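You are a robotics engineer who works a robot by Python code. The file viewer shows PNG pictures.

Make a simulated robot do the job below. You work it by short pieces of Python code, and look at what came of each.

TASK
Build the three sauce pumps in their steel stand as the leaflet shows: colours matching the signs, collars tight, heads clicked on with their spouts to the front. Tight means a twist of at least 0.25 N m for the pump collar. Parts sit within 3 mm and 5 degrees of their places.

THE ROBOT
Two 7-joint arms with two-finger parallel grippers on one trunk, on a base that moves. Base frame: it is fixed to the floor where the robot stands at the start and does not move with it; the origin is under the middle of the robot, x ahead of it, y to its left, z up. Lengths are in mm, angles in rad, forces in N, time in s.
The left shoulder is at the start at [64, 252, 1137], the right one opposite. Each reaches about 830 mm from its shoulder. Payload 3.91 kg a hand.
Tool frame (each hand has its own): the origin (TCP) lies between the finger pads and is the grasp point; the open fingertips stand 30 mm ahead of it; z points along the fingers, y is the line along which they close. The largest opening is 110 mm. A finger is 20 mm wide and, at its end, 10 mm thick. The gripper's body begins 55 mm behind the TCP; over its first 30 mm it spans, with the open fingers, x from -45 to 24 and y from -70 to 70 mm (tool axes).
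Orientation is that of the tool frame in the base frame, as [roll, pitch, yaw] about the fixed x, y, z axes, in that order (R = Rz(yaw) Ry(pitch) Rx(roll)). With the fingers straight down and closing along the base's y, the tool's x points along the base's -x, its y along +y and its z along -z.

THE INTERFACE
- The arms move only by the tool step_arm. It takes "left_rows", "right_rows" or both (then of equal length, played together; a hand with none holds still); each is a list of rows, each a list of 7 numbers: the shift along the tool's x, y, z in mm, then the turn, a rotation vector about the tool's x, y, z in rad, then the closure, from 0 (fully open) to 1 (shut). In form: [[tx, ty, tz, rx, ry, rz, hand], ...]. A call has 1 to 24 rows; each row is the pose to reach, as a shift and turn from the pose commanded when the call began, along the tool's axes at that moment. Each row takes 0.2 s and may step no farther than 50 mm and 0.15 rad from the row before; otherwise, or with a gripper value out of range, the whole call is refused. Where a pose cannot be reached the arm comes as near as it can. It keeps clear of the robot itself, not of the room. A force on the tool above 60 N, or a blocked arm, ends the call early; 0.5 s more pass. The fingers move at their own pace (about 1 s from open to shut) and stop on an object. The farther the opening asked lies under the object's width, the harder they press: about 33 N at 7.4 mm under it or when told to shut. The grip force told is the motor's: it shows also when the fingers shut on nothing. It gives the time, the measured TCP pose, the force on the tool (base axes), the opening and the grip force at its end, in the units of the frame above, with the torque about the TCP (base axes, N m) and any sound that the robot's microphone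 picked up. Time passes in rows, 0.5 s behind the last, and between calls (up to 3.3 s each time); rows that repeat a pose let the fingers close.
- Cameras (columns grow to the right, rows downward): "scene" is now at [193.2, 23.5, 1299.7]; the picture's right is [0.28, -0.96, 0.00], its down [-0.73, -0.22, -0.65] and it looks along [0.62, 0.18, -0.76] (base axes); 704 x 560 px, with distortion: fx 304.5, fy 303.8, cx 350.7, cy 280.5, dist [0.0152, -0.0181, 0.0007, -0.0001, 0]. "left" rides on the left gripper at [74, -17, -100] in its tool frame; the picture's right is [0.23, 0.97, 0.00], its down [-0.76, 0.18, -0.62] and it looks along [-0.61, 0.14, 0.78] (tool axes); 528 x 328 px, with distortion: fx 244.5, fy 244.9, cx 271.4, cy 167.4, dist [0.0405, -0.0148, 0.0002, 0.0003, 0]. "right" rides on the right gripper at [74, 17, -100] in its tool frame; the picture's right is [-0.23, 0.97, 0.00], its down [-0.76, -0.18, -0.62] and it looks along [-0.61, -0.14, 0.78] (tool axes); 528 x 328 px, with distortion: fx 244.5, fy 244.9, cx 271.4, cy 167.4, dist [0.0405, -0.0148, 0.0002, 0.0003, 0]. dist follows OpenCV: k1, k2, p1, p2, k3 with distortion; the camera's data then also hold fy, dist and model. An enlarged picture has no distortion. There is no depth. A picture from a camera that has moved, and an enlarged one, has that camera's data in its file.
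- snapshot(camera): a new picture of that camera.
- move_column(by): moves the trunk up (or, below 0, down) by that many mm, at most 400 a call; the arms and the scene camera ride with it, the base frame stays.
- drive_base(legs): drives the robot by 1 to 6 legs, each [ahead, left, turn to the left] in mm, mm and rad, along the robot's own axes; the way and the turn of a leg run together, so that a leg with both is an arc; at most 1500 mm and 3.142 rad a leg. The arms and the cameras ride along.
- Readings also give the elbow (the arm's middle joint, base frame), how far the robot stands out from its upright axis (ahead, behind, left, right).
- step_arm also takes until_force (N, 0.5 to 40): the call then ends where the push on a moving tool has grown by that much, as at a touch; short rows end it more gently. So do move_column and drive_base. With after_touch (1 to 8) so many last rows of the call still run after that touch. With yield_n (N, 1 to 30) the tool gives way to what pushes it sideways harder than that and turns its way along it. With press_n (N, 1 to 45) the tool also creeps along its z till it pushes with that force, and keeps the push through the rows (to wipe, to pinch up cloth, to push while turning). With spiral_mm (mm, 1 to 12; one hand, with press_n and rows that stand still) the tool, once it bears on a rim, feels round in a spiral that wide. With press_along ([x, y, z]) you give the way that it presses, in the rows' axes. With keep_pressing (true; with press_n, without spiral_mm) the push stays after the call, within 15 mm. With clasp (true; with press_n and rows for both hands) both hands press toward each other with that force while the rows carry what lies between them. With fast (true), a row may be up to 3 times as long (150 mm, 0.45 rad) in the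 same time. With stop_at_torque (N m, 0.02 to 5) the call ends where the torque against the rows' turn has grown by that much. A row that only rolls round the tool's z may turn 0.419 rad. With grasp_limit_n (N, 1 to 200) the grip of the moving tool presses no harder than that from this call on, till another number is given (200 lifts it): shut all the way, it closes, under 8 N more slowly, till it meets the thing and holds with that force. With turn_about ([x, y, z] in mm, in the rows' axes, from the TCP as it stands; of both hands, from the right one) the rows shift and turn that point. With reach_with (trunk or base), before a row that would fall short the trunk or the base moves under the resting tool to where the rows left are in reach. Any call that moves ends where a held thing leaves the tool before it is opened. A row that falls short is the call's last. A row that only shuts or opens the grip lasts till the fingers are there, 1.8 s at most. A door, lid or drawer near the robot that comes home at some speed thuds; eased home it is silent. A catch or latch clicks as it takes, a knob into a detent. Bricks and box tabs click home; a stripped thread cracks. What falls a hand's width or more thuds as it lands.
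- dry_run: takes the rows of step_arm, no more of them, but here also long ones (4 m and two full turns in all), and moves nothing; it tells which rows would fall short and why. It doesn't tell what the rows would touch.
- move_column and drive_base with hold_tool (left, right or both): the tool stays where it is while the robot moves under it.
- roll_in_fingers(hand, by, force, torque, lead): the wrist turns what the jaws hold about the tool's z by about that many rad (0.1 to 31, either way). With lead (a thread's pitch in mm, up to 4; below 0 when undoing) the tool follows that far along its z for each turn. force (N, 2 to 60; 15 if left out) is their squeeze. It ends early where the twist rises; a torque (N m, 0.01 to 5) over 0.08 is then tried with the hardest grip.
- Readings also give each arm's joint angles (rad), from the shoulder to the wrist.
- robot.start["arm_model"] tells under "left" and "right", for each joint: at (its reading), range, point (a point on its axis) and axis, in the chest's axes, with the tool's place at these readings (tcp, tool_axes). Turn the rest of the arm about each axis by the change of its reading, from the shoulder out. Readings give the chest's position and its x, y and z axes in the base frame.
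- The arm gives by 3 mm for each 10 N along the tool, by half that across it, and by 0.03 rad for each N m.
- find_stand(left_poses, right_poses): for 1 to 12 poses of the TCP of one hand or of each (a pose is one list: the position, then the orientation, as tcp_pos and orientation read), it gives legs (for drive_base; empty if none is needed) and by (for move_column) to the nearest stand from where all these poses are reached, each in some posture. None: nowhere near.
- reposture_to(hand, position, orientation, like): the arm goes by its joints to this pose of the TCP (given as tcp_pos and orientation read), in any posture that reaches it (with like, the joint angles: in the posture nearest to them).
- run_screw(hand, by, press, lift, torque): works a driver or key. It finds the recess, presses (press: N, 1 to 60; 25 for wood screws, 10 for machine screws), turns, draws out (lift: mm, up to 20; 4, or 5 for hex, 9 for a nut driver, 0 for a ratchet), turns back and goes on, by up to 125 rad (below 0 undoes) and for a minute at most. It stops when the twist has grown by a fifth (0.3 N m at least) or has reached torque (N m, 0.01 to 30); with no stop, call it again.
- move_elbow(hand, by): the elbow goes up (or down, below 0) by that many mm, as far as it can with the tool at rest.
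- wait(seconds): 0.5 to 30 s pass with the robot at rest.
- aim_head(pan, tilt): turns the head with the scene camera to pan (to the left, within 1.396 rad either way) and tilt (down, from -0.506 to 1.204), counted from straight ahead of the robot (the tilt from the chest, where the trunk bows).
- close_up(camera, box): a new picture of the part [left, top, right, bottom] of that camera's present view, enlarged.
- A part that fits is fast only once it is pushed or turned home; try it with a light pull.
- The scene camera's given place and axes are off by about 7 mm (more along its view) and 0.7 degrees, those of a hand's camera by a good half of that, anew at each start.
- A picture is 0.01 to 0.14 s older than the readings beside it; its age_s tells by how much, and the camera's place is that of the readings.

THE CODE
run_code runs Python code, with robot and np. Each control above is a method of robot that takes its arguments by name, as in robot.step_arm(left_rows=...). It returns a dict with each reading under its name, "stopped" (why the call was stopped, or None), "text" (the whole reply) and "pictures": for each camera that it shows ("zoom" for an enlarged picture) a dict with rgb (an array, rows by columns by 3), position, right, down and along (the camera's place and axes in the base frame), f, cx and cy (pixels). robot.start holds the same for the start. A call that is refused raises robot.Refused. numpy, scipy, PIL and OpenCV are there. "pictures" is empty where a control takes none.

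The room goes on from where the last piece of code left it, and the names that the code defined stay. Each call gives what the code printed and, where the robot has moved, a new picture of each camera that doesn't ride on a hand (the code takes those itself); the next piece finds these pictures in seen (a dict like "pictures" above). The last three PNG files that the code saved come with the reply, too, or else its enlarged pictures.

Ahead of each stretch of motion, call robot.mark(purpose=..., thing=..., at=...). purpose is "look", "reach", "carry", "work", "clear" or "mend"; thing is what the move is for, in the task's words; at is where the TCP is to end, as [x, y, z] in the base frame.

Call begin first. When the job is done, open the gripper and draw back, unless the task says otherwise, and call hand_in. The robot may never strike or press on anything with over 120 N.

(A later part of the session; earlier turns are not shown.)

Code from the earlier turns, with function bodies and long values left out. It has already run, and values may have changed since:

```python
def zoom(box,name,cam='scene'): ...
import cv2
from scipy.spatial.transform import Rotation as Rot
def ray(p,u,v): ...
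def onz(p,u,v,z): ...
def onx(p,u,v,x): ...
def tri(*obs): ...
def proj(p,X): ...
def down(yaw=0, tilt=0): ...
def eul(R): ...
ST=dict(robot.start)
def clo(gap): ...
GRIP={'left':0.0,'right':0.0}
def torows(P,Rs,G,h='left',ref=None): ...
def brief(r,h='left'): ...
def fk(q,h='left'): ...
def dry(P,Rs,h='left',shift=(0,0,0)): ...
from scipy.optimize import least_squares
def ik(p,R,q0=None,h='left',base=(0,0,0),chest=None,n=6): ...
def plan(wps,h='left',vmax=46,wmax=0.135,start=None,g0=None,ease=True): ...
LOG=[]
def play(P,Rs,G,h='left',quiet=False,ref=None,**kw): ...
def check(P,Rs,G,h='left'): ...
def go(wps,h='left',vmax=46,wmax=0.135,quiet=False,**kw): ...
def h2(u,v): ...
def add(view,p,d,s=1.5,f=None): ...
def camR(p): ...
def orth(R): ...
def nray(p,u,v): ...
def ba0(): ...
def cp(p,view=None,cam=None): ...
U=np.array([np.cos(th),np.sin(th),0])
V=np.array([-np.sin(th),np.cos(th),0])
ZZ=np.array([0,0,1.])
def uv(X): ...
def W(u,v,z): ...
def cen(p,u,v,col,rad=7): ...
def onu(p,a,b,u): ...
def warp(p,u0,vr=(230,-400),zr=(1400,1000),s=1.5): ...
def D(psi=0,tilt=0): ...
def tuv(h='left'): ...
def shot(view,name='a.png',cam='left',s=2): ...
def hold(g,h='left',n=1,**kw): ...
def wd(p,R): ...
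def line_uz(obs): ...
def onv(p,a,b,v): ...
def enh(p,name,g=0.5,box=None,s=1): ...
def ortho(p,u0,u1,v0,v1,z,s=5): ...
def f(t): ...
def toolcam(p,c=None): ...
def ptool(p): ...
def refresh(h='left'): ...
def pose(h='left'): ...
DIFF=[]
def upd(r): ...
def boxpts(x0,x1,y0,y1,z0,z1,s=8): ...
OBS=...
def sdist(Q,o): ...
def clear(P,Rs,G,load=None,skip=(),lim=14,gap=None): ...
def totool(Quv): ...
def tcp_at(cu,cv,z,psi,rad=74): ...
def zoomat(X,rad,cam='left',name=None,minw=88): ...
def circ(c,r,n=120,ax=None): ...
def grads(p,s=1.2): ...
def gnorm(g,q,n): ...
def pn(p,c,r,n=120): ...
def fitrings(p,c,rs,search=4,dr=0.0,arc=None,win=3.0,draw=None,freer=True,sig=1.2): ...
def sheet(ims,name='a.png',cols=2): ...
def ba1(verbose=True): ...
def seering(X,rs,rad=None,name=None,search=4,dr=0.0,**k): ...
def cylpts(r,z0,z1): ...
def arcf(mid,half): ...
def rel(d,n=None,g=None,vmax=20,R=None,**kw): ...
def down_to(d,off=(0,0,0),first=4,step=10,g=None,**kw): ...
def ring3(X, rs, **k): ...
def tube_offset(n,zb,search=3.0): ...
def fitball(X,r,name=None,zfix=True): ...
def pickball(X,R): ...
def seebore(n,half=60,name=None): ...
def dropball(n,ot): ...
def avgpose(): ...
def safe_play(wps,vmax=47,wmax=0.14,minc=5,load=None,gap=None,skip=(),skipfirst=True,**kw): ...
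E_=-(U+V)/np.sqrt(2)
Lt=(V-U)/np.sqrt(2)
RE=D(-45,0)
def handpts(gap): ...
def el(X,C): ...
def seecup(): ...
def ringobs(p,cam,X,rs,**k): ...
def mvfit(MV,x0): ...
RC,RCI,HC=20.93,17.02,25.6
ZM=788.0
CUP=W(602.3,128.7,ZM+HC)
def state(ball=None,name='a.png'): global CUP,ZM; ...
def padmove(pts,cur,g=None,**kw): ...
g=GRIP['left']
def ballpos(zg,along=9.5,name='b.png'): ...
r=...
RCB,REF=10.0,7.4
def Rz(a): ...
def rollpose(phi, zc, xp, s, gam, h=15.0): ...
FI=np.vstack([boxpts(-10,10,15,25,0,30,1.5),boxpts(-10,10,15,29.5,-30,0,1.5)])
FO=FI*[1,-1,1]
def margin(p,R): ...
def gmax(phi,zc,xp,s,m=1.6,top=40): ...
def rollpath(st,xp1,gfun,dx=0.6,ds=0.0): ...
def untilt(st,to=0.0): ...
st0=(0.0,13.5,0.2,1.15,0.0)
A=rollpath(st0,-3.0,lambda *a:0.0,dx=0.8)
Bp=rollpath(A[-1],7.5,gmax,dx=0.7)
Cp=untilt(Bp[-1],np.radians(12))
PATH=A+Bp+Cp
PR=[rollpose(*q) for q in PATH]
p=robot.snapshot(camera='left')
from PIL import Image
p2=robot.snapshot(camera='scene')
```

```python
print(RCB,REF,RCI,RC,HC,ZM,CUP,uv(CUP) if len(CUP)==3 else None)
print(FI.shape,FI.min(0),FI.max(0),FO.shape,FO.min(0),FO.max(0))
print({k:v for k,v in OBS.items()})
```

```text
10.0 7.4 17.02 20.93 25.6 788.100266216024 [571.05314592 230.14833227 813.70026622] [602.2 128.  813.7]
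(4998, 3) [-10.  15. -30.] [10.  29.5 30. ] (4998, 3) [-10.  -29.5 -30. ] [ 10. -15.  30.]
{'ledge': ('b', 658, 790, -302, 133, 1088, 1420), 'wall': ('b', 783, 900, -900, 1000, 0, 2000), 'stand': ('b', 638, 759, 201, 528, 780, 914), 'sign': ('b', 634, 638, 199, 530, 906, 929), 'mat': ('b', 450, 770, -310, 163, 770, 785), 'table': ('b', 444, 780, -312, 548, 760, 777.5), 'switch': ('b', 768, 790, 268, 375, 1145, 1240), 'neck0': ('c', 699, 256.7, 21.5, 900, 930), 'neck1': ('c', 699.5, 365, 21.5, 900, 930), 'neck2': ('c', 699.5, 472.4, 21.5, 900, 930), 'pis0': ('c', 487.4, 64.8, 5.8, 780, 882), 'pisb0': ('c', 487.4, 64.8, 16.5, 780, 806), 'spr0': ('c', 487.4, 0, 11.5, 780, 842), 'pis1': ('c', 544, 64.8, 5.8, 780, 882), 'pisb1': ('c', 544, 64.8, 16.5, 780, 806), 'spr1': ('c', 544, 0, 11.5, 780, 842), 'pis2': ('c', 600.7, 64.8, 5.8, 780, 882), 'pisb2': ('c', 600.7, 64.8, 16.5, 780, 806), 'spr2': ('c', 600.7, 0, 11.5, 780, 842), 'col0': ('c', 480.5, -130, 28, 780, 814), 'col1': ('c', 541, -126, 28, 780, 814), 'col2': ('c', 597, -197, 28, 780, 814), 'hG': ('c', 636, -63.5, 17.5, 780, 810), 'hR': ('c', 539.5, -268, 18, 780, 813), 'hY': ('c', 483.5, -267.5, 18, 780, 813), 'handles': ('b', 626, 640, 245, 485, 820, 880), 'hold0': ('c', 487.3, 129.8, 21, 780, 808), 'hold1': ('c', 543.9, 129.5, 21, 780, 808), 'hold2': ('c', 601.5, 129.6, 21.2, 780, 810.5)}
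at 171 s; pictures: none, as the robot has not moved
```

```python
gs_=np.arange(-20,51,5)
for zc_ in (13.5,16,18.5,21):
    print('zc',zc_);print('xp\\g '+' '.join('%5d'%g_ for g_ in gs_))
    for xp_ in range(-8,9,2):
        print('%4d '%xp_+' '.join('%5.1f'%margin(*rollpose(0.1,zc_,xp_,1.15,np.radians(g_))) for g_ in gs_))
```

```text
zc 13.5
xp\g   -20   -15   -10    -5     0     5    10    15    20    25    30    35    40    45    50
  -8   0.0   0.0   0.0   0.0   0.0   0.0   0.0   0.0   0.0   0.0   0.0   0.0   0.0  -0.0  -1.0
  -6   0.0   0.0   0.0   0.0   0.0   0.0   0.0   0.0   0.0   0.0   0.0   0.0   0.0   0.0   0.0
  -4   1.6   1.3   1.2   1.1   1.2   0.3   0.0   0.0   0.0   0.0   0.0   0.0   0.0   0.0   0.0
  -2   2.1   3.0   2.9   2.9   2.9   2.0   1.0   0.0   0.0   0.0   0.0   0.0   0.0   0.0   0.0
   0   0.3   1.5   2.7   3.7   4.6   3.7   2.7   1.5   0.3   0.0   0.0   0.0   0.0   0.0   0.0
   2   0.0   0.0   1.0   2.0   2.9   2.9   2.9   3.0   2.1   0.9   0.0   0.0   0.0   0.0   0.0
   4   0.0   0.0   0.0   0.3   1.2   1.1   1.2   1.3   1.6   1.9   1.2   0.0   0.0   0.0   0.0
   6   0.0   0.0   0.0   0.0   0.0   0.0   0.0   0.0   0.0   0.3   0.8   1.4   0.4   0.0   0.0
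   8   0.0   0.0   0.0   0.0   0.0   0.0   0.0   0.0   0.0   0.0   0.0   0.0   0.7   0.5   0.0
zc 16
xp\g   -20   -15   -10    -5     0     5    10    15    20    25    30    35    40    45    50
  -8   0.0   0.0   0.0   0.0   0.0   0.0   0.0   0.0   0.0   0.0   0.0   0.0   0.0   0.0   0.0
  -6   0.0   0.0   0.0   0.0   0.0   0.0   0.0   0.0   0.0   0.0   0.0   0.0   0.0   0.0   0.0
  -4   1.6   1.3   1.2   1.1   1.2   0.4   0.0   0.0   0.0   0.0   0.0   0.0   0.0   0.0   0.0
  -2   2.8   3.0   2.9   2.9   2.9   2.2   1.3   0.5   0.0   0.0   0.0   0.0   0.0   0.0   0.0
   0   1.1   2.2   3.0   3.9   4.6   3.9   3.0   2.2   1.1   0.1   0.0   0.0   0.0   0.0   0.0
   2   0.0   0.5   1.3   2.2   2.9   2.9   2.9   3.0   2.8   1.7   0.6   0.0   0.0   0.0   0.0
   4   0.0   0.0   0.0   0.4   1.2   1.1   1.2   1.3   1.6   1.9   2.3   1.0   0.0   0.0   0.0
   6   0.0   0.0   0.0   0.0   0.0   0.0   0.0   0.0   0.0   0.3   0.8   1.4   1.5   0.5   0.0
   8   0.0   0.0   0.0   0.0   0.0   0.0   0.0   0.0   0.0   0.0   0.0   0.0   1.3   2.0   0.7
zc 18.5
xp\g   -20   -15   -10    -5     0     5    10    15    20    25    30    35    40    45    50
  -8   0.0   0.0   0.0   0.0   0.0   0.0   0.0   0.0   0.0   0.0   0.0   0.0   0.0   0.0   0.0
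  -6   0.0   0.0   0.0   0.0   0.0   0.0   0.0   0.0   0.0   0.0   0.0   0.0   0.0   0.0   0.0
  -4   1.6   1.3   1.2   1.1   1.2   0.6   0.0   0.0   0.0   0.0   0.0   0.0   0.0   0.0   0.0
  -2   3.2   3.0   2.9   2.9   2.9   2.4   1.7   0.9   0.3   0.0   0.0   0.0   0.0   0.0   0.0
   0   1.9   2.6   3.4   4.1   4.6   4.1   3.4   2.6   1.9   0.9   0.0   0.0   0.0   0.0   0.0
   2   0.3   0.9   1.7   2.4   2.9   2.9   2.9   3.0   3.2   2.6   1.6   0.7   0.0   0.0   0.0
   4   0.0   0.0   0.0   0.6   1.2   1.1   1.2   1.3   1.6   1.9   2.3   2.3   1.1   0.2   0.0
   6   0.0   0.0   0.0   0.0   0.0   0.0   0.0   0.0   0.0   0.3   0.8   1.8   3.0   1.7   0.7
   8   0.0   0.0   0.0   0.0   0.0   0.0   0.0   0.0   0.0   0.0   0.5   1.8   3.1   3.6   2.4
zc 21
xp\g   -20   -15   -10    -5     0     5    10    15    20    25    30    35    40    45    50
  -8   0.0   0.0   0.0   0.0   0.0   0.0   0.0   0.0   0.0   0.0   0.0   0.0   0.0   0.0   0.0
  -6   0.0   0.0   0.0   0.0   0.0   0.0   0.0   0.0   0.0   0.0   0.0   0.0   0.0   0.0   0.0
  -4   1.6   1.3   1.2   1.1   1.2   0.9   0.4   0.0   0.0   0.0   0.0   0.0   0.0   0.0   0.0
  -2   3.2   3.0   2.9   2.9   2.9   2.6   2.1   1.5   0.8   0.2   0.0   0.0   0.0   0.0   0.0
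   0   2.5   3.2   3.8   4.2   4.6   4.2   3.8   3.2   2.5   1.8   1.1   0.0   0.0   0.0   0.0
   2   0.8   1.5   2.1   2.6   2.9   2.9   2.9   3.0   3.2   3.5   2.7   1.8   0.9   0.0   0.0
   4   0.0   0.0   0.4   0.9   1.2   1.1   1.2   1.3   1.6   1.9   2.7   3.6   2.7   1.5   0.7
   6   0.0   0.0   0.0   0.0   0.0   0.0   0.0   0.0   0.0   1.2   2.5   3.7   4.4   3.4   2.3
   8   0.0   0.0   0.0   0.0   0.0   0.0   0.0   0.0   0.0   1.3   2.5   3.7   4.9   5.2   4.1
at 171 s; pictures: none, as the robot has not moved
```

```python
OBS['hold1']=('c',545.2,128.3,21,780,813.7);OBS['hold0']=('c',488.2,128.5,21,780,813.7)
for i,u_ in enumerate((488,544.8,601.5)):
    OBS['pis%d'%i]=('c',u_,64,5.6,780,884);OBS['pisb%d'%i]=('c',u_,64,12.5,780,809);OBS['pisc%d'%i]=('c',u_,64,17.5,780,797)
def stepto(st,xp1,g1,ds=0.0):
    phi,zc,xp,s,gam=st;gm=(gam+g1)/2;d=xp1-xp
    return (phi+(d*np.cos(gm)+ds*np.sin(gm))/17.7,zc+d*np.sin(gm)-ds*np.cos(gm),xp1,s+ds,g1)
def band(zc_,g_,m=0.9):
    xs=np.arange(-5,7.01,0.25);ok=np.array([margin(*rollpose(0.1,zc_,x_,1.15,g_))>=m for x_ in xs])
    return (xs[ok].min(),xs[ok].max()) if ok.any() else None
def follow(st,keys,dg=0.085,dx=1.1):
    out=[]
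    for x1,g1 in keys:
        g1=np.radians(g1);n=int(np.ceil(max(abs(g1-st[4])/dg,abs(x1-st[2])/dx,1e-6)));x0,g0=st[2],st[4]
        for i in range(1,n+1):
            st=stepto(st,x0+(x1-x0)*i/n,g0+(g1-g0)*i/n);out.append(st)
    return out
def report(path):
    PR=[rollpose(*s_) for s_ in path];P=np.array([a for a,b in PR]);Rs=np.array([b for a,b in PR])
    for s_,pr in zip(path,PR): print('phi %5.1f zc %5.2f xp %5.2f s %4.2f gam %5.1f  margin %.1f'%(np.degrees(s_[0]),s_[1],s_[2],s_[3],np.degrees(s_[4]),margin(*pr)))
    print(clear(P,Rs,np.full(len(P),GRIP['left']),gap=29.9,skip=('hold2','mat'),lim=8))
    return P,Rs
path=follow(st0,[(-1.8,4),(-1.6,9),(0.9,19),(3.6,28),(5.2,28),(4.2,14),(3.9,4),(2.5,0),(0,0)])
P,Rs=report(path);print(len(P))
p0,R0=pose();pp,RR=rollpose(*st0);print(p0-pp,Rot.from_matrix(R0.T@RR).as_rotvec())
```

```text
phi  -3.2 zc 13.48 xp -0.80 s 1.15 gam   2.0  margin 3.6
phi  -6.5 zc 13.43 xp -1.80 s 1.15 gam   4.0  margin 2.4
phi  -6.1 zc 13.44 xp -1.70 s 1.15 gam   6.5  margin 1.9
phi  -5.8 zc 13.45 xp -1.60 s 1.15 gam   9.0  margin 1.5
phi  -3.2 zc 13.61 xp -0.77 s 1.15 gam  12.3  margin 1.5
phi  -0.6 zc 13.81 xp  0.07 s 1.15 gam  15.7  margin 1.5
phi   2.0 zc 14.06 xp  0.90 s 1.15 gam  19.0  margin 1.5
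phi   4.7 zc 14.37 xp  1.80 s 1.15 gam  22.0  margin 1.8
phi   7.4 zc 14.73 xp  2.70 s 1.15 gam  25.0  margin 1.9
phi  10.0 zc 15.13 xp  3.60 s 1.15 gam  28.0  margin 2.1
phi  12.3 zc 15.51 xp  4.40 s 1.15 gam  28.0  margin 1.8
phi  14.6 zc 15.88 xp  5.20 s 1.15 gam  28.0  margin 1.2
phi  13.6 zc 15.74 xp  4.87 s 1.15 gam  23.3  margin 1.1
phi  12.6 zc 15.62 xp  4.53 s 1.15 gam  18.7  margin 1.1
phi  11.6 zc 15.53 xp  4.20 s 1.15 gam  14.0  margin 1.1
phi  11.3 zc 15.50 xp  4.10 s 1.15 gam  10.7  margin 1.1
phi  10.9 zc 15.49 xp  4.00 s 1.15 gam   7.3  margin 1.2
phi  10.6 zc 15.48 xp  3.90 s 1.15 gam   4.0  margin 1.2
phi   8.4 zc 15.44 xp  3.20 s 1.15 gam   2.0  margin 1.9
phi   6.1 zc 15.43 xp  2.50 s 1.15 gam   0.0  margin 2.5
phi   3.4 zc 15.43 xp  1.67 s 1.15 gam   0.0  margin 3.2
phi   0.7 zc 15.43 xp  0.83 s 1.15 gam   0.0  margin 3.9
phi  -2.0 zc 15.43 xp  0.00 s 1.15 gam   0.0  margin 4.6
({('body', 'pis1'): (5.3, 0), ('body', 'pis2'): (1.9, 0), ('finger', 'hold1'): (2.0, 3)}, 'wrist dist', 356, 433)
23
[-0.16927183 -0.19668616 -0.12515395] [0.00950328 0.00146443 0.00369616]
at 171 s; pictures: none, as the robot has not moved
```

```python
STT=st0
def roll(keys,F=10,dg=0.06,dx=0.8,go_=True,**kw):
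    global STT
    path=follow(STT,keys,dg,dx);PR=[rollpose(*s_) for s_ in path];P=np.array([a for a,b in PR]);Rs=np.array([b for a,b in PR])
    G=np.full(len(P),GRIP['left']);assert len(P)<=24,len(P)
    print('rows',len(P),'min margin',round(min(margin(*pr) for pr in PR),1),'phi',np.degrees([min(s_[0] for s_ in path),max(s_[0] for s_ in path)]).round(1),clear(P,Rs,G,gap=30.5,skip=('hold2','mat'),lim=6))
    ref=rollpose(*STT);print(robot.dry_run(left_rows=torows(P,Rs,G,ref=ref))['text'][:200])
    e_=path[-1];print('end: phi %.1f zc %.2f xp %.2f s %.2f gam %.1f'%(np.degrees(e_[0]),e_[1],e_[2],e_[3],np.degrees(e_[4])))
    if not go_: return path
    robot.mark(purpose='mend',thing='ball',at=P[-1].round().tolist())
    r=play(P,Rs,G,ref=ref,press_n=F,press_along=[0,-1,0],keep_pressing=True,**kw);STT=e_
    p0,R0=pose();print('off model (tool axes)',(Rs[-1].T@(p0-P[-1])).round(2),Rot.from_matrix(Rs[-1].T@R0).as_rotvec().round(3))
    return r
def ballfit(st=None,name='b.png',rad=RCB,sphi=14,sz=7):
    """ball on the wall: bearing and height free"""
    st=st or STT
    at=lambda ph,z_:CUP*[1,1,0]+(ZM+z_)*ZZ+rad*(Rz(ph)@E_)
    z=zoomat(at(st[0],st[1]),22);p=cp(z,cam='left');g_=grads(p);o=p['position'];r=7.95
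    def sil(c):
        d=c-o;L=np.linalg.norm(d);d=d/L;e1=np.cross(d,V);e1/=np.linalg.norm(e1);e2=np.cross(d,e1)
        q=proj(p,circ(c-d*r*r/L,r*np.sqrt(1-(r/L)**2),90,(e1,e2)));t=np.roll(q,-1,0)-np.roll(q,1,0);n=np.c_[t[:,1],-t[:,0]];return q,n/np.linalg.norm(n,axis=1)[:,None]
    ph,z_=max(((st[0]+np.radians(i),st[1]+j) for i in np.arange(-sphi,sphi+.1,1.5) for j in np.arange(-sz,sz+.1,.25)),key=lambda k:np.sqrt(gnorm(g_,*sil(at(*k)))).sum())
    im=(255*(z['rgb']/np.percentile(z['rgb'],99.5)).clip(0,1)**0.6).astype(np.uint8).copy()
    for aa,bb in sil(at(ph,z_))[0][::3]: cv2.circle(im,(int(round(aa)),int(round(bb))),1,(255,0,0),-1)
    for aa,bb in sil(at(st[0],st[1]))[0][::6]: cv2.circle(im,(int(round(aa)),int(round(bb))),1,(255,255,0),-1)
    for r_ in (RC,RCI):
        for a,b in proj(p,circ(CUP,r_,40)): cv2.circle(im,(int(round(a)),int(round(b))),1,(0,255,255),-1)
    Image.fromarray(im).resize((1056,656),Image.LANCZOS).save(name);print('ball phi %.1f zc %.2f'%(np.degrees(ph),z_));return ph,z_
ballfit(name='b0.png')
roll([(-1.8,4),(-1.6,9),(0.9,19),(3.6,28),(5.2,28)])
ballfit()
```

```text
ball phi 1.0 zc 13.25
rows 15 min margin 1.2 phi [-6.5 14.6] ({('body', 'pis1'): (5.2, 0), ('body', 'pis2'): (1.8, 0), ('finger', 'hold1'): (2.0, 4)}, 'wrist dist', 356, 426)
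every row is in reach
end: phi 14.6 zc 15.88 xp 5.20 s 1.15 gam 28.0
t 174.4 stop None pos [552.9, 217.2, 829.8] ori [3.126, 0.485, 2.778] F [2.3, 9.1, 0.0] T [0.25, -0.09, 0.09] gap 30.5 gf 4.8
   q [1.344, 1.103, -1.271, 2.157, 0.806, -1.114, 0.768] elbow [290.1, 493.2, 1041.1]
   >> left joints allow a turn about the tool's z of: [4.363, -3.491]
off model (tool axes) [ 5.02 -1.69 -1.45] [-0.014  0.002  0.004]
ball phi 20.1 zc 21.88
at 174 s; pictures: scene, b0.png, b.png
```

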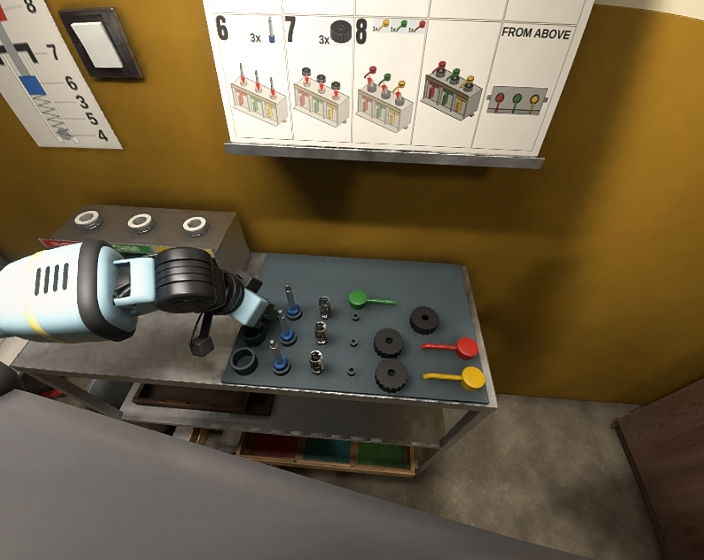

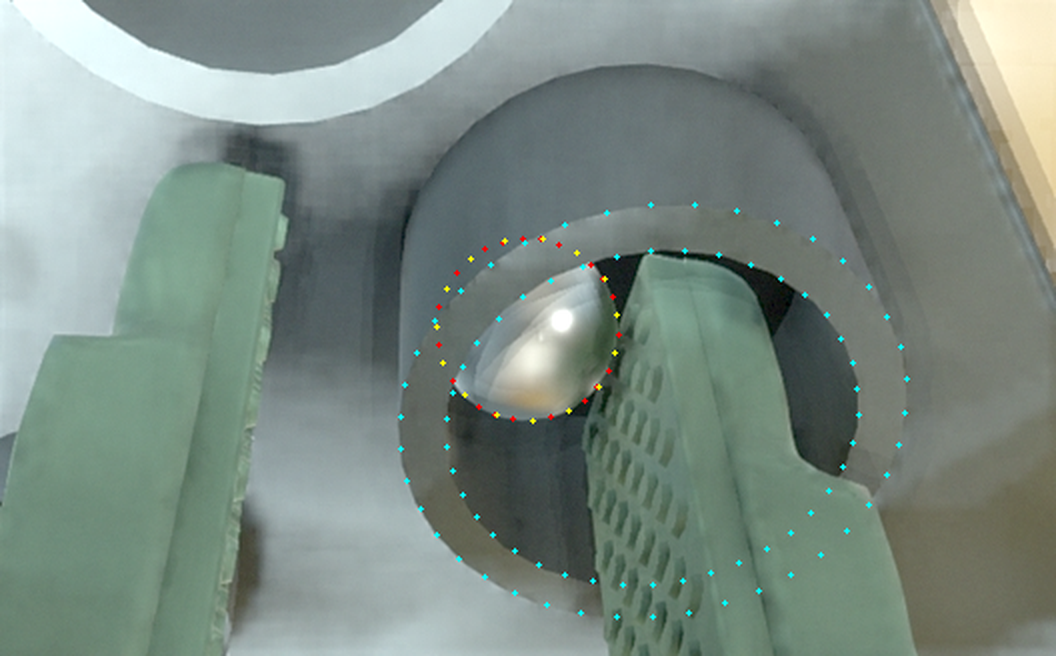

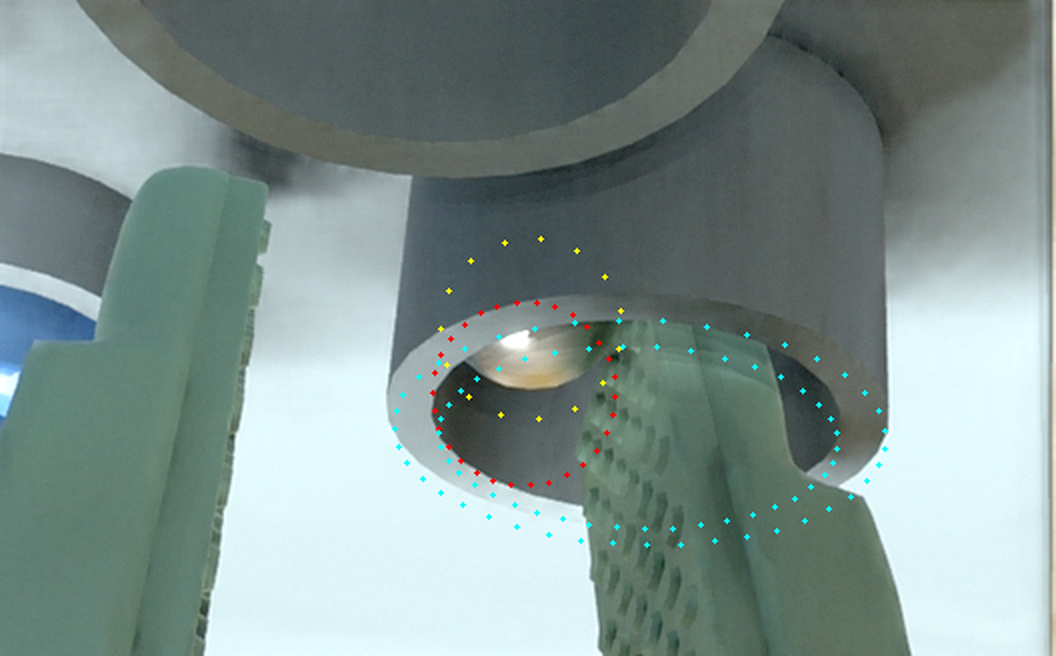

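```python
pm,Rm=rollpose(*STT);print(pm,pose()[0],ST['left_tcp_pos'],DIFF[-3:])
print(LOG[-1]['text'])
```

```text
[556.51459946 216.78623773 831.89823015] [551.13621301 216.99149813 830.82397984] [552.9, 217.2, 829.8] [array([-1.11165155,  0.25358657, -0.04030399]), array([ 0.56637113, -0.30816177,  0.12135087]), array([-0.91472308,  0.79199846,  1.65498412])]
time_s: 174.4
left_tcp_pos: [552.9, 217.2, 829.8]
left_orientation: [3.126, 0.485, 2.778]
left_force: [2.3, 9.1, 0.0]
left_still pressing with: 10
left_ft_torque: [0.25, -0.09, 0.09]
left_finger_gap: 30.5
left_grasp_force: 4.8
left_joint angles: [1.344, 1.103, -1.271, 2.157, 0.806, -1.114, 0.768]
left_elbow: [290.1, 493.2, 1041.1]
right_tcp_pos: [374.1, -473.7, 989.5]
right_orientation: [-3.141, -0.217, 2.847]
right_force: [-0.4, 0.1, 0.0]
right_ft_torque: [0.02, 0.02, -0.03]
right_finger_gap: 110.2
right_grasp_force: 0.0
right_joint angles: [2.182, 1.676, -1.614, 2.255, -1.34, 1.801, -2.238]
right_elbow: [142.5, -632.0, 1141.7]
left joints allow a turn about the tool's z of: [4.363, -3.491]
trunk travel left (down, up): [-408.0, 106.0]
robot x, y, heading: [83.4, -44.3, -0.001]
stands out: [498.0, 287.0, 608.0, 652.0]
chest position: [127.1, -44.1, 1154.0]
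chest axes: [[0.899, -0.0003, -0.438], [-0.0001, 1.0, -0.0008], [0.438, 0.0007, 0.899]]
head pan, tilt: [0.25, 0.871]
at 174 s; pictures: none, as the robot has not moved
```

```python
def cupfit(name='a.png',rng=4):
    """shift of the cups as seen in the present picture (= minus the error of the read pose)"""
    obs=[];ims=[]
    for off_ in (0*U,-57*U+0.25*V):
        z=zoomat(CUP+off_,27);p=cp(z,cam='left');obs.append((p,grads(p),off_,z))
    def rings(d,p,off_,r_,n=90):
        q=proj(p,circ(CUP+off_+d,r_,n));t=np.roll(q,-1,0)-np.roll(q,1,0);nn=np.c_[t[:,1],-t[:,0]];return q,nn/np.linalg.norm(nn,axis=1)[:,None]
    sc=lambda d:sum(np.sqrt(gnorm(g_,*rings(d,p,off_,r_))).sum() for p,g_,off_,z in obs for r_ in (RC,RCI))
    Rc=camR(obs[0][0]);d=np.zeros(3)
    for st,rg in ((0.6,rng),(0.2,0.6)):
        d=max((d+Rc@[a,b,0] for a in np.arange(-rg,rg+1e-6,st) for b in np.arange(-rg,rg+1e-6,st)),key=sc)
        d=max((d+Rc@[0,0,c_] for c_ in np.arange(-rg,rg+1e-6,st)),key=sc)
    for w in (6,3,2.5):
        Es=[]
        for p,g_,off_,z in obs:
            H,Wd=z['rgb'].shape[:2]
            for r_ in (RC,RCI):
                q,n=rings(d,p,off_,r_);s=np.arange(-w,w+.01,0.25);Q=q[:,None]+s[None,:,None]*n[:,None];v=gnorm(g_,Q,np.broadcast_to(n[:,None],Q.shape))
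                k=v.argmax(1);e=Q[np.arange(len(k)),k];ok=(k>0)&(k<len(s)-1)&(e[:,0]>3)&(e[:,1]>3)&(e[:,0]<Wd-4)&(e[:,1]<H-4)&(v.max(1)>0.01)
                Es.append((p,off_,r_,ok,e,n))
        f=lambda x:np.concatenate([((rings(x,p,off_,r_)[0]-e)*n).sum(1)[ok] for p,off_,r_,ok,e,n in Es])
        s_=least_squares(f,d,loss='cauchy',f_scale=0.5);d=s_.x
    for p,g_,off_,z in obs:
        im=(255*(z['rgb']/np.percentile(z['rgb'],99.5)).clip(0,1)**0.7).astype(np.uint8).copy()
        for r_ in (RC,RCI):
            for a,b in rings(d,p,off_,r_,45)[0]: cv2.circle(im,(int(round(a)),int(round(b))),1,(255,0,0),-1)
        ims.append(im)
    Image.fromarray(np.vstack([cv2.resize(i_,(792,492)) for i_ in ims])).save(name)
    p0,R0=pose();print('seen shift',d.round(2),'px',np.median(abs(s_.fun)).round(2),len(s_.fun))
    return d,p0-d,R0
d_,pt,Rt_=cupfit()
print('true TCP - model (tool axes)',(Rm.T@(pt-pm)).round(2),'base',(pt-pm).round(2))
```

```text
seen shift [-3.44 -0.21 -0.32] px 0.26 326
true TCP - model (tool axes) [ 2.09 -0.29 -0.25] base [-1.94  0.41 -0.76]
at 174 s; pictures: a.png
```

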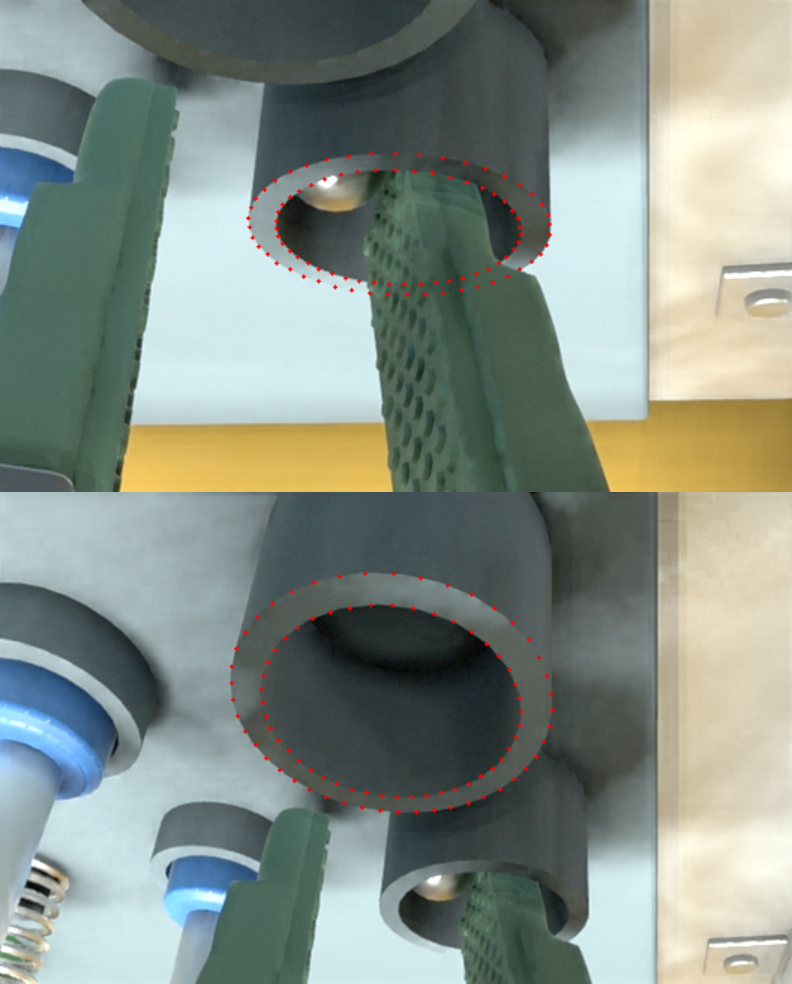

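```python
def ballfit(d=np.zeros(3),st=None,name='b.png',rad=RCB,sphi=12,sz=4):
    st=st or STT
    at=lambda ph,z_:CUP*[1,1,0]+(ZM+z_)*ZZ+rad*(Rz(ph)@E_)+d
    z=zoomat(at(st[0],st[1]),18);p=cp(z,cam='left');g_=grads(p);o=p['position'];r=7.95
    def sil(c):
        dd=c-o;L=np.linalg.norm(dd);dd=dd/L;e1=np.cross(dd,V);e1/=np.linalg.norm(e1);e2=np.cross(dd,e1)
        X=circ(c-dd*r*r/L,r*np.sqrt(1-(r/L)**2),120,(e1,e2))
        q=proj(p,X);t=np.roll(q,-1,0)-np.roll(q,1,0);n=np.c_[t[:,1],-t[:,0]];n/=np.linalg.norm(n,axis=1)[:,None]
        C_=CUP+d;hit=o+(X-o)*((C_[2]-o[2])/(X[:,2]-o[2]))[:,None]
        vis=(np.hypot(*(hit-C_)[:,:2].T)<RCI-0.7)|(X[:,2]>C_[2]+0.5)
        return q,n,vis
    def sc(k):
        q,n,vis=sil(at(*k));return (gnorm(g_,q,n)[vis]).sum()/(vis.sum()+15)
    ph,z_=max(((st[0]+np.radians(i),st[1]+j) for i in np.arange(-sphi,sphi+.1,1.5) for j in np.arange(-sz,sz+.1,.2)),key=sc)
    im=(255*(z['rgb']/np.percentile(z['rgb'],99.5)).clip(0,1)**0.6).astype(np.uint8).copy()
    for aa,bb in sil(at(ph,z_))[0][::4]: cv2.circle(im,(int(round(aa)),int(round(bb))),1,(255,0,0),-1)
    for r_ in (RC,RCI):
        for a,b in proj(p,circ(CUP+d,r_,40)): cv2.circle(im,(int(round(a)),int(round(b))),1,(0,255,255),-1)
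    Image.fromarray(im).resize((1056,656),Image.LANCZOS).save(name)
    p0,R0=pose();bt=R0.T@(at(ph,z_)-p0)
    print('ball phi %.1f zc %.2f'%(np.degrees(ph),z_),' in tool: xp %.2f s %.2f dist to pad %.2f'%(bt[0],30-bt[2],ST['left_finger_gap']/2-bt[1]));return ph,z_,bt
ballfit(d_)
```

```text
ball phi 5.6 zc 15.68  in tool: xp 4.55 s 1.33 dist to pad 7.67
at 174 s; pictures: b.png
```

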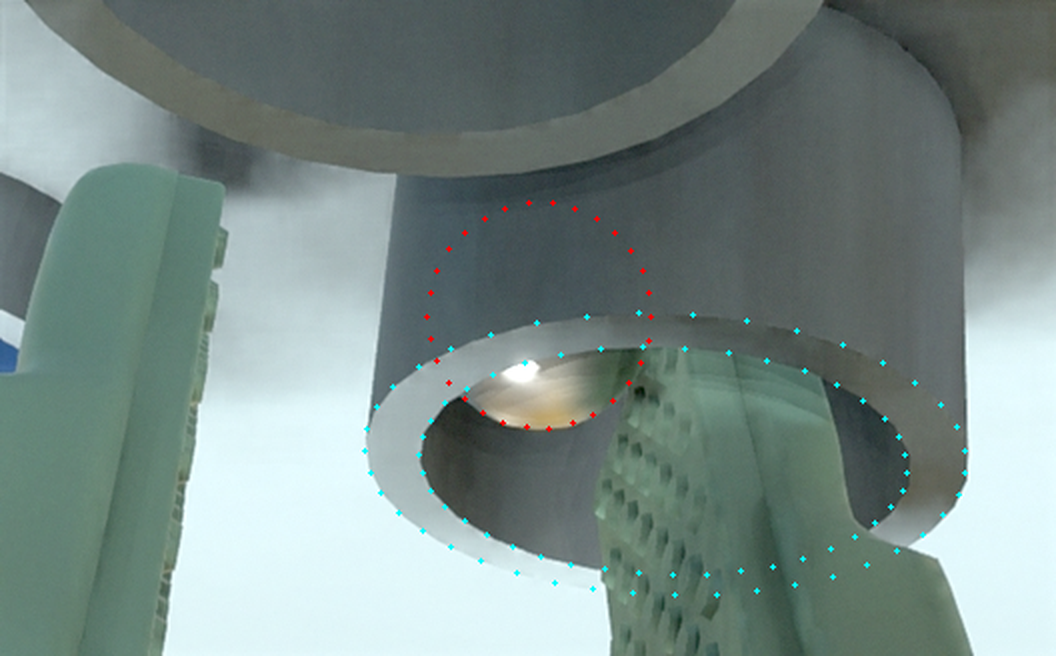

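```python
roll([(5.7,27),(4.5,14),(4.1,4),(2.5,0),(0,0),(-1.5,3)])
d_,pt,Rt_=cupfit();pm,Rm=rollpose(*STT)
print('true TCP - model (tool axes)',(Rm.T@(pt-pm)).round(2),'base',(pt-pm).round(2),'margin',margin(pt,Rt_))
ballfit(d_)
```

```text
rows 16 min margin 0.7 phi [-7. 16.] ({('body', 'pis1'): (5.0, 0), ('body', 'pis2'): (3.5, 13), ('finger', 'hold1'): (2.5, 15)}, 'wrist dist', 358, 433)
every row is in reach
end: phi -7.0 zc 15.54 xp -1.50 s 1.15 gam 3.0
t 178.0 stop None pos [552.4, 214.7, 832.2] ori [3.128, 0.055, 2.413] F [5.3, 4.8, 0.3] T [0.12, -0.14, 0.0] gap 29.9 gf 3.7
   q [1.515, 0.922, -1.306, 1.92, 1.211, -1.484, 0.237] elbow [342.2, 453.4, 1044.5]
   >> left joints allow a turn about the tool's z of: [3.316, -2.793]
off model (tool axes) [-0.31 -5.43  0.16] [-0.014 -0.003 -0.005]
seen shift [-4.72 -2.66 -0.32] px 0.48 314
true TCP - model (tool axes) [-2.05 -0.29 -0.06] base [ 1.32 -1.59  0.17] margin 4.032818531871621
ball phi -5.5 zc 16.34  in tool: xp 0.29 s 1.76 dist to pad 7.46
at 178 s; pictures: scene, a.png, b.png
```

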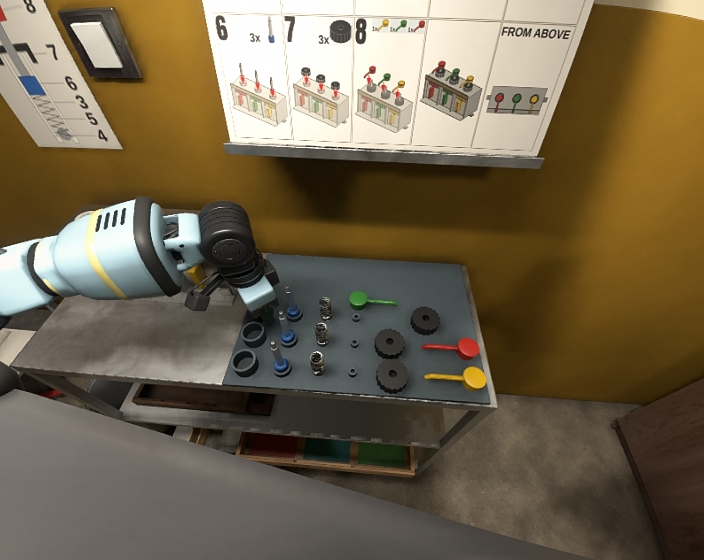

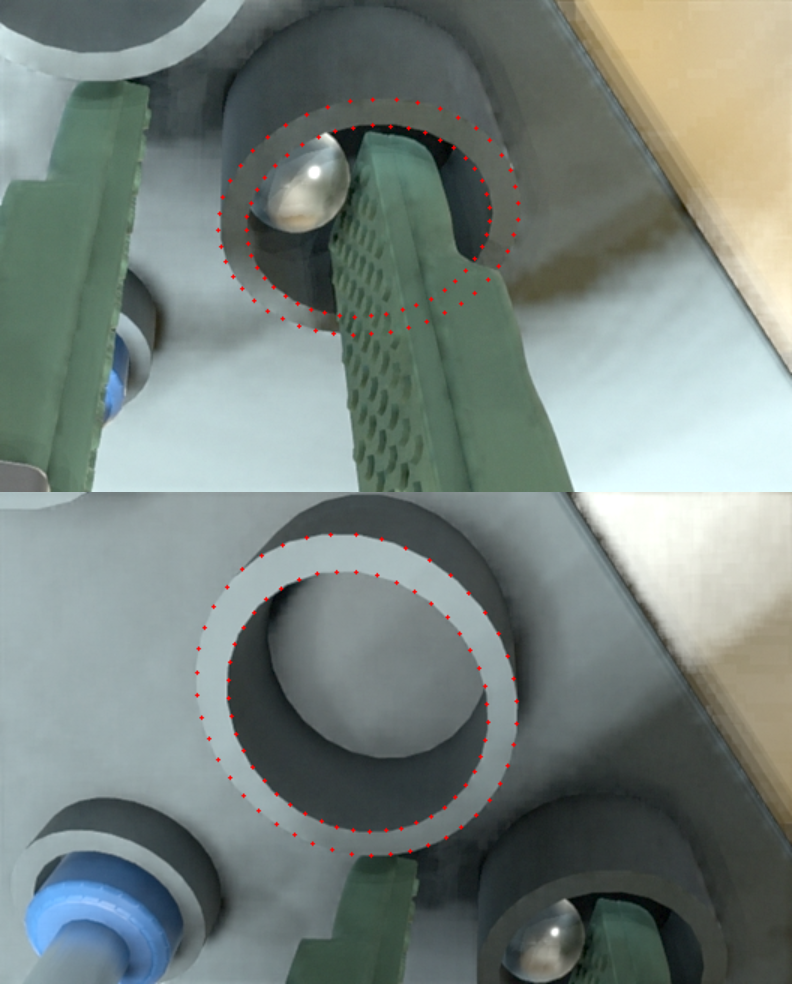

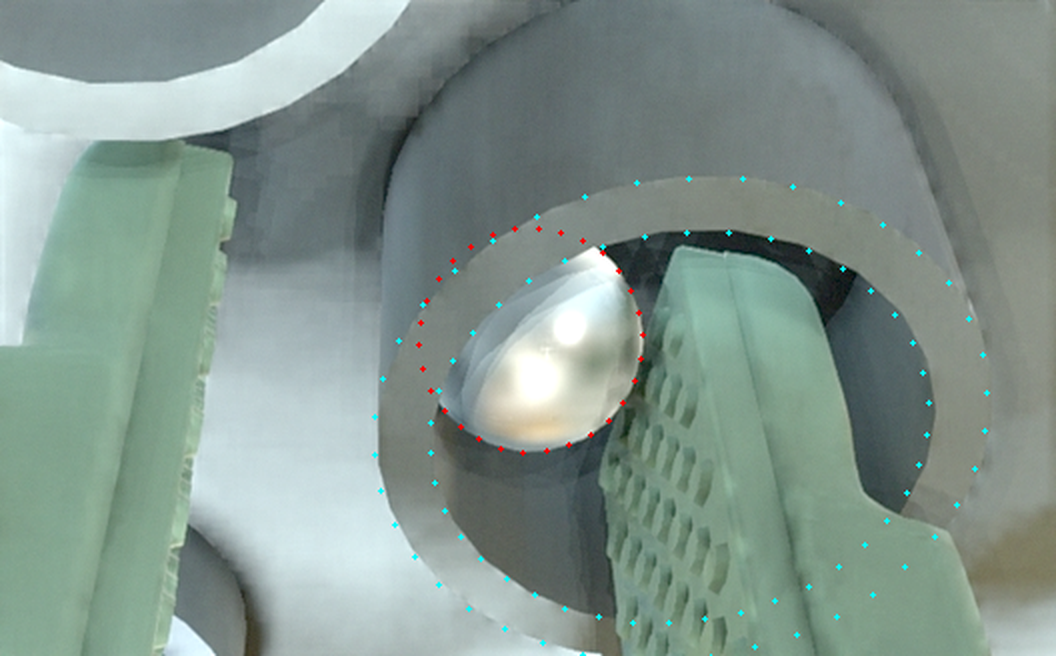

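```python
A0=p2['pictures']['scene'];A1=robot.snapshot(camera='scene')['pictures']['scene']
print(A0['position'],A1['position'],A0['along'],A1['along'])
g0=cv2.cvtColor(A0['rgb'],cv2.COLOR_RGB2GRAY).astype(np.float32);g1=cv2.cvtColor(A1['rgb'],cv2.COLOR_RGB2GRAY).astype(np.float32)
def shift(box):
    l,t,r,b=box;M=np.eye(2,3,dtype=np.float32);M[:,2]=[l,t]
    cc,M=cv2.findTransformECC(g0[t:b,l:r],g1,M,cv2.MOTION_TRANSLATION,(3,100,1e-6),None,3);return (M[:,2]-[l,t]).round(2),round(cc,3)
for n,b in dict(leaflet=(300,30,520,140),switch=(60,5,150,85),greenhead=(340,285,400,315),collar=(405,300,445,340),collars=(368,325,412,395),heads=(420,333,486,392),spring=(303,345,330,378),pis0=(268,360,294,378),hold0=(228,345,260,376),tablecorner=(480,385,505,412),tableback=(440,255,480,280),tableleft=(10,355,80,385),shelf=(140,385,260,415),cabinet=(610,385,700,470)).items():
    try: print(n,shift(b))
    except Exception as e: print(n,'fail')
print(LOG[-1]['text'])
Image.fromarray(A1['rgb']).resize((1408,1120)).save('s.png')
```

```text
[ 274.1  -23.6 1309.2] [ 274.4  -23.6 1309.1] [ 0.6241  0.1585 -0.7651] [ 0.624   0.1584 -0.7652]
leaflet (array([-0.01, -0.02]), 1.0)
switch (array([-0.16, -0.06]), 0.999)
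greenhead (array([0.71, 0.95]), 0.983)
collar (array([1.15, 0.6 ]), 0.997)
collars (array([1.64, 1.15]), 0.984)
heads (array([1.27, 0.69]), 0.975)
spring (array([2.07, 1.44]), 0.879)
pis0 (array([1.34, 2.23]), 0.964)
hold0 (array([1.16, 2.59]), 0.991)
tablecorner (array([0.8 , 0.68]), 0.945)
tableback (array([0.1 , 0.17]), 0.995)
tableleft (array([-0.04,  0.04]), 0.998)
shelf (array([ 0.44, -0.29]), 0.938)
cabinet (array([-0.03, -0.02]), 0.998)
time_s: 178.0
left_tcp_pos: [552.4, 214.7, 832.2]
left_orientation: [3.128, 0.055, 2.413]
left_force: [5.3, 4.8, 0.3]
left_still pressing with: 10
left_ft_torque: [0.12, -0.14, 0.0]
left_finger_gap: 29.9
left_grasp_force: 3.7
left_joint angles: [1.515, 0.922, -1.306, 1.92, 1.211, -1.484, 0.237]
left_elbow: [342.2, 453.4, 1044.5]
right_tcp_pos: [374.0, -474.1, 989.4]
right_orientation: [-3.141, -0.217, 2.847]
right_force: [0.0, 0.5, -0.4]
right_ft_torque: [0.01, -0.01, 0.0]
right_finger_gap: 110.2
right_grasp_force: 0.0
right_joint angles: [2.182, 1.676, -1.614, 2.255, -1.34, 1.801, -2.238]
right_elbow: [140.2, -630.1, 1141.4]
left joints allow a turn about the tool's z of: [3.316, -2.793]
trunk travel left (down, up): [-408.0, 106.0]
robot x, y, heading: [83.4, -44.3, -0.001]
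stands out: [522.0, 287.0, 573.0, 652.0]
chest position: [127.2, -44.4, 1154.0]
chest axes: [[0.899, -0.0003, -0.438], [0.0001, 1.0, -0.0005], [0.438, 0.0004, 0.899]]
head pan, tilt: [0.25, 0.871]
at 178 s; pictures: s.png
```

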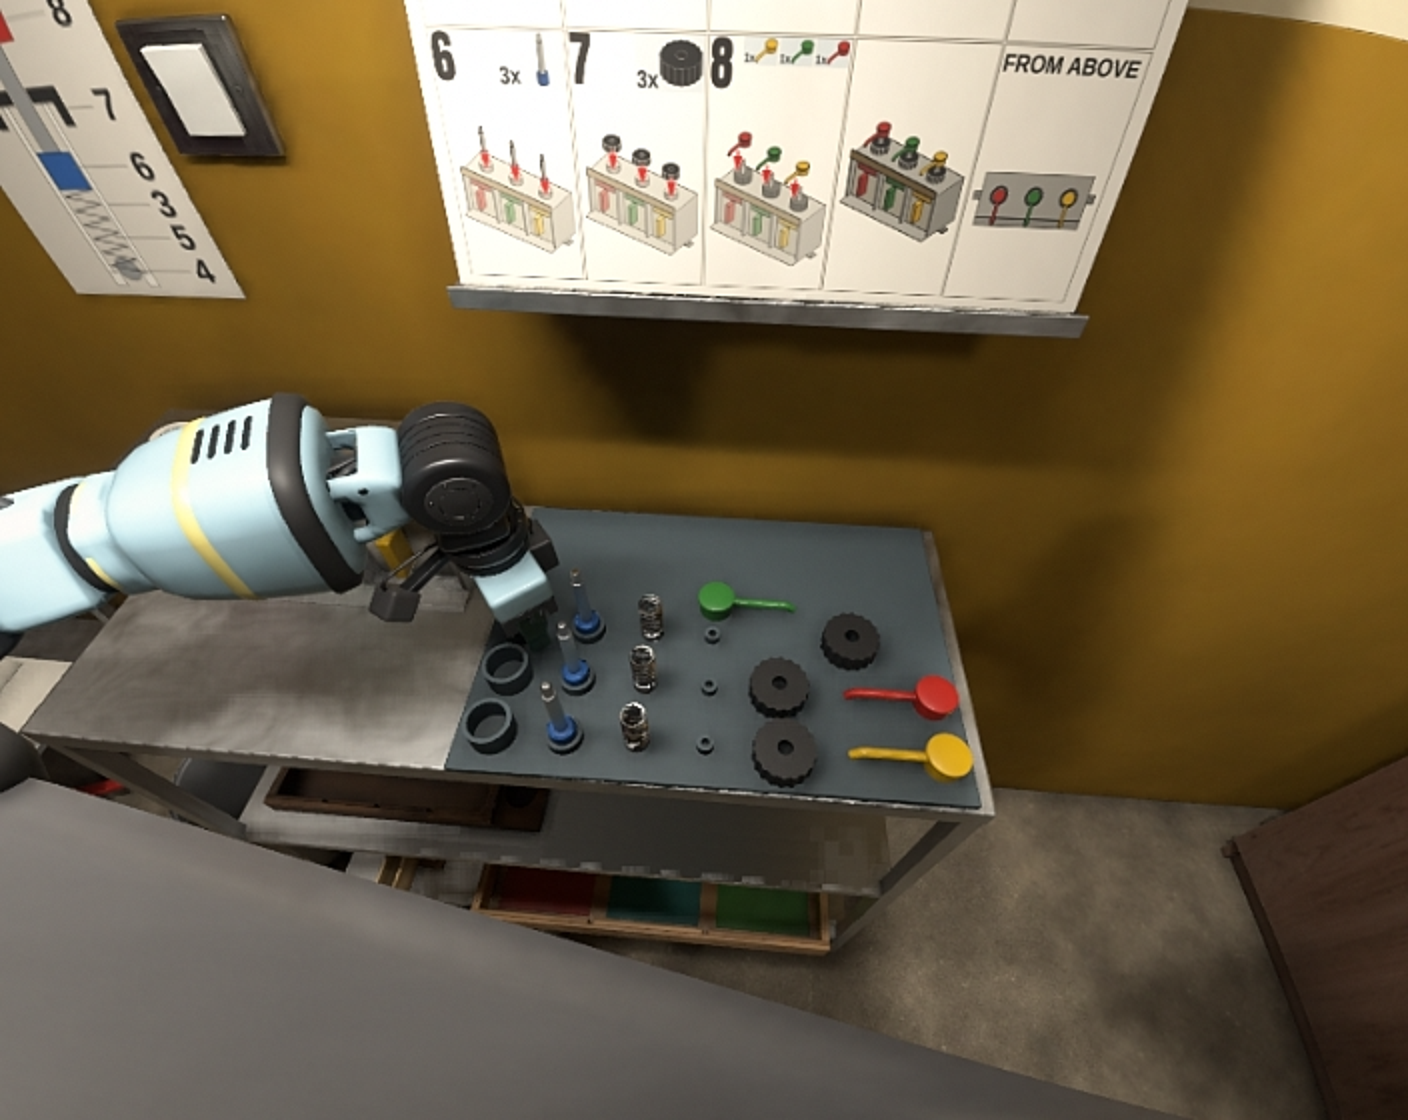

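```python
TRAYSH=np.zeros(3)
def shiftcup(d):
    global CUP,TRAYSH
    d=np.array([d[0],d[1],0.]);CUP=CUP+d;TRAYSH=TRAYSH+d;du,dv=d@U,d@V
    for k,o in list(OBS.items()):
        if k.startswith(('hold','pis','spr')): OBS[k]=('c',o[1]+du*(0.35+0.65*max(o[2],0)/128),o[2]+dv)+o[3:]
shiftcup(d_)
def roll(keys,F=5.5,dg=0.045,dx=0.6,off=np.zeros(3),go_=True,nb=5,**kw):
    """off: true TCP minus model, tool axes; its x and z parts are taken out over the first rows"""
    global STT
    path=follow(STT,keys,dg,dx);PR=[rollpose(*s_) for s_ in path];P=np.array([a for a,b in PR]);Rs=np.array([b for a,b in PR])
    G=np.full(len(P),GRIP['left']);assert len(P)<=24,len(P)
    p_,R_=rollpose(*STT);o=R_@(np.array(off)*[1,0,1]);ref=(p_+o,R_)
    P=P+np.clip(1-(np.arange(len(P))+1)/nb,0,1)[:,None]*o
    print('rows',len(P),'min margin',round(min(margin(*pr) for pr in zip(P,Rs)),1),'phi',np.degrees([min(s_[0] for s_ in path),max(s_[0] for s_ in path)]).round(1),clear(P,Rs,G,gap=30,skip=('hold2','mat'),lim=6))
    txt=robot.dry_run(left_rows=torows(P,Rs,G,ref=ref))['text'];assert 'every row' in txt,txt
    e_=path[-1];print('end: phi %.1f zc %.2f xp %.2f s %.2f gam %.1f'%(np.degrees(e_[0]),e_[1],e_[2],e_[3],np.degrees(e_[4])))
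    if not go_: return path
    robot.mark(purpose='mend',thing='ball',at=P[-1].round().tolist())
    r=play(P,Rs,G,ref=ref,press_n=F,press_along=[0,-1,0],keep_pressing=True,**kw);STT=e_
    return r
def look():
    global d_,OFF
    d_,pt,Rt_=cupfit();pm,Rm=rollpose(*STT);OFF=Rm.T@(pt-pm)
    print('true TCP - model (tool axes)',OFF.round(2),Rot.from_matrix(Rm.T@Rt_).as_rotvec().round(3),'margin',round(margin(pt,Rt_),1))
    return ballfit(d_)
STT=(STT[0],15.7,)+STT[2:]
roll([(-1.9,7),(0,17),(2.4,27),(4.2,33),(6.2,33)],off=[-2.05,0,0])
look()
```

```text
rows 18 min margin 1.5 phi [-8.3 15.4] ({('finger', 'hold1'): (1.5, 1), ('body', 'pis1'): (5.0, 0)}, 'wrist dist', 341, 411)
end: phi 15.4 zc 18.95 xp 6.20 s 1.15 gam 33.0
t 182.1 stop None pos [548.6, 215.1, 834.2] ori [3.126, 0.575, 2.792] F [0.8, 5.1, -0.3] T [0.15, -0.04, 0.04] gap 29.6 gf 2.6
   q [1.227, 1.124, -1.183, 2.206, 0.688, -1.068, 0.815] elbow [270.5, 498.3, 1034.0]
   >> left joints allow a turn about the tool's z of: [4.538, -3.491]
seen shift [-0.79 -0.66  1.53] px 0.46 304
true TCP - model (tool axes) [ 1.94  0.73 -0.38] [-0.01  -0.     0.004] margin 2.2
ball phi 3.4 zc 18.75  in tool: xp 6.15 s 1.67 dist to pad 8.03
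at 182 s; pictures: scene, a.png, b.png
```

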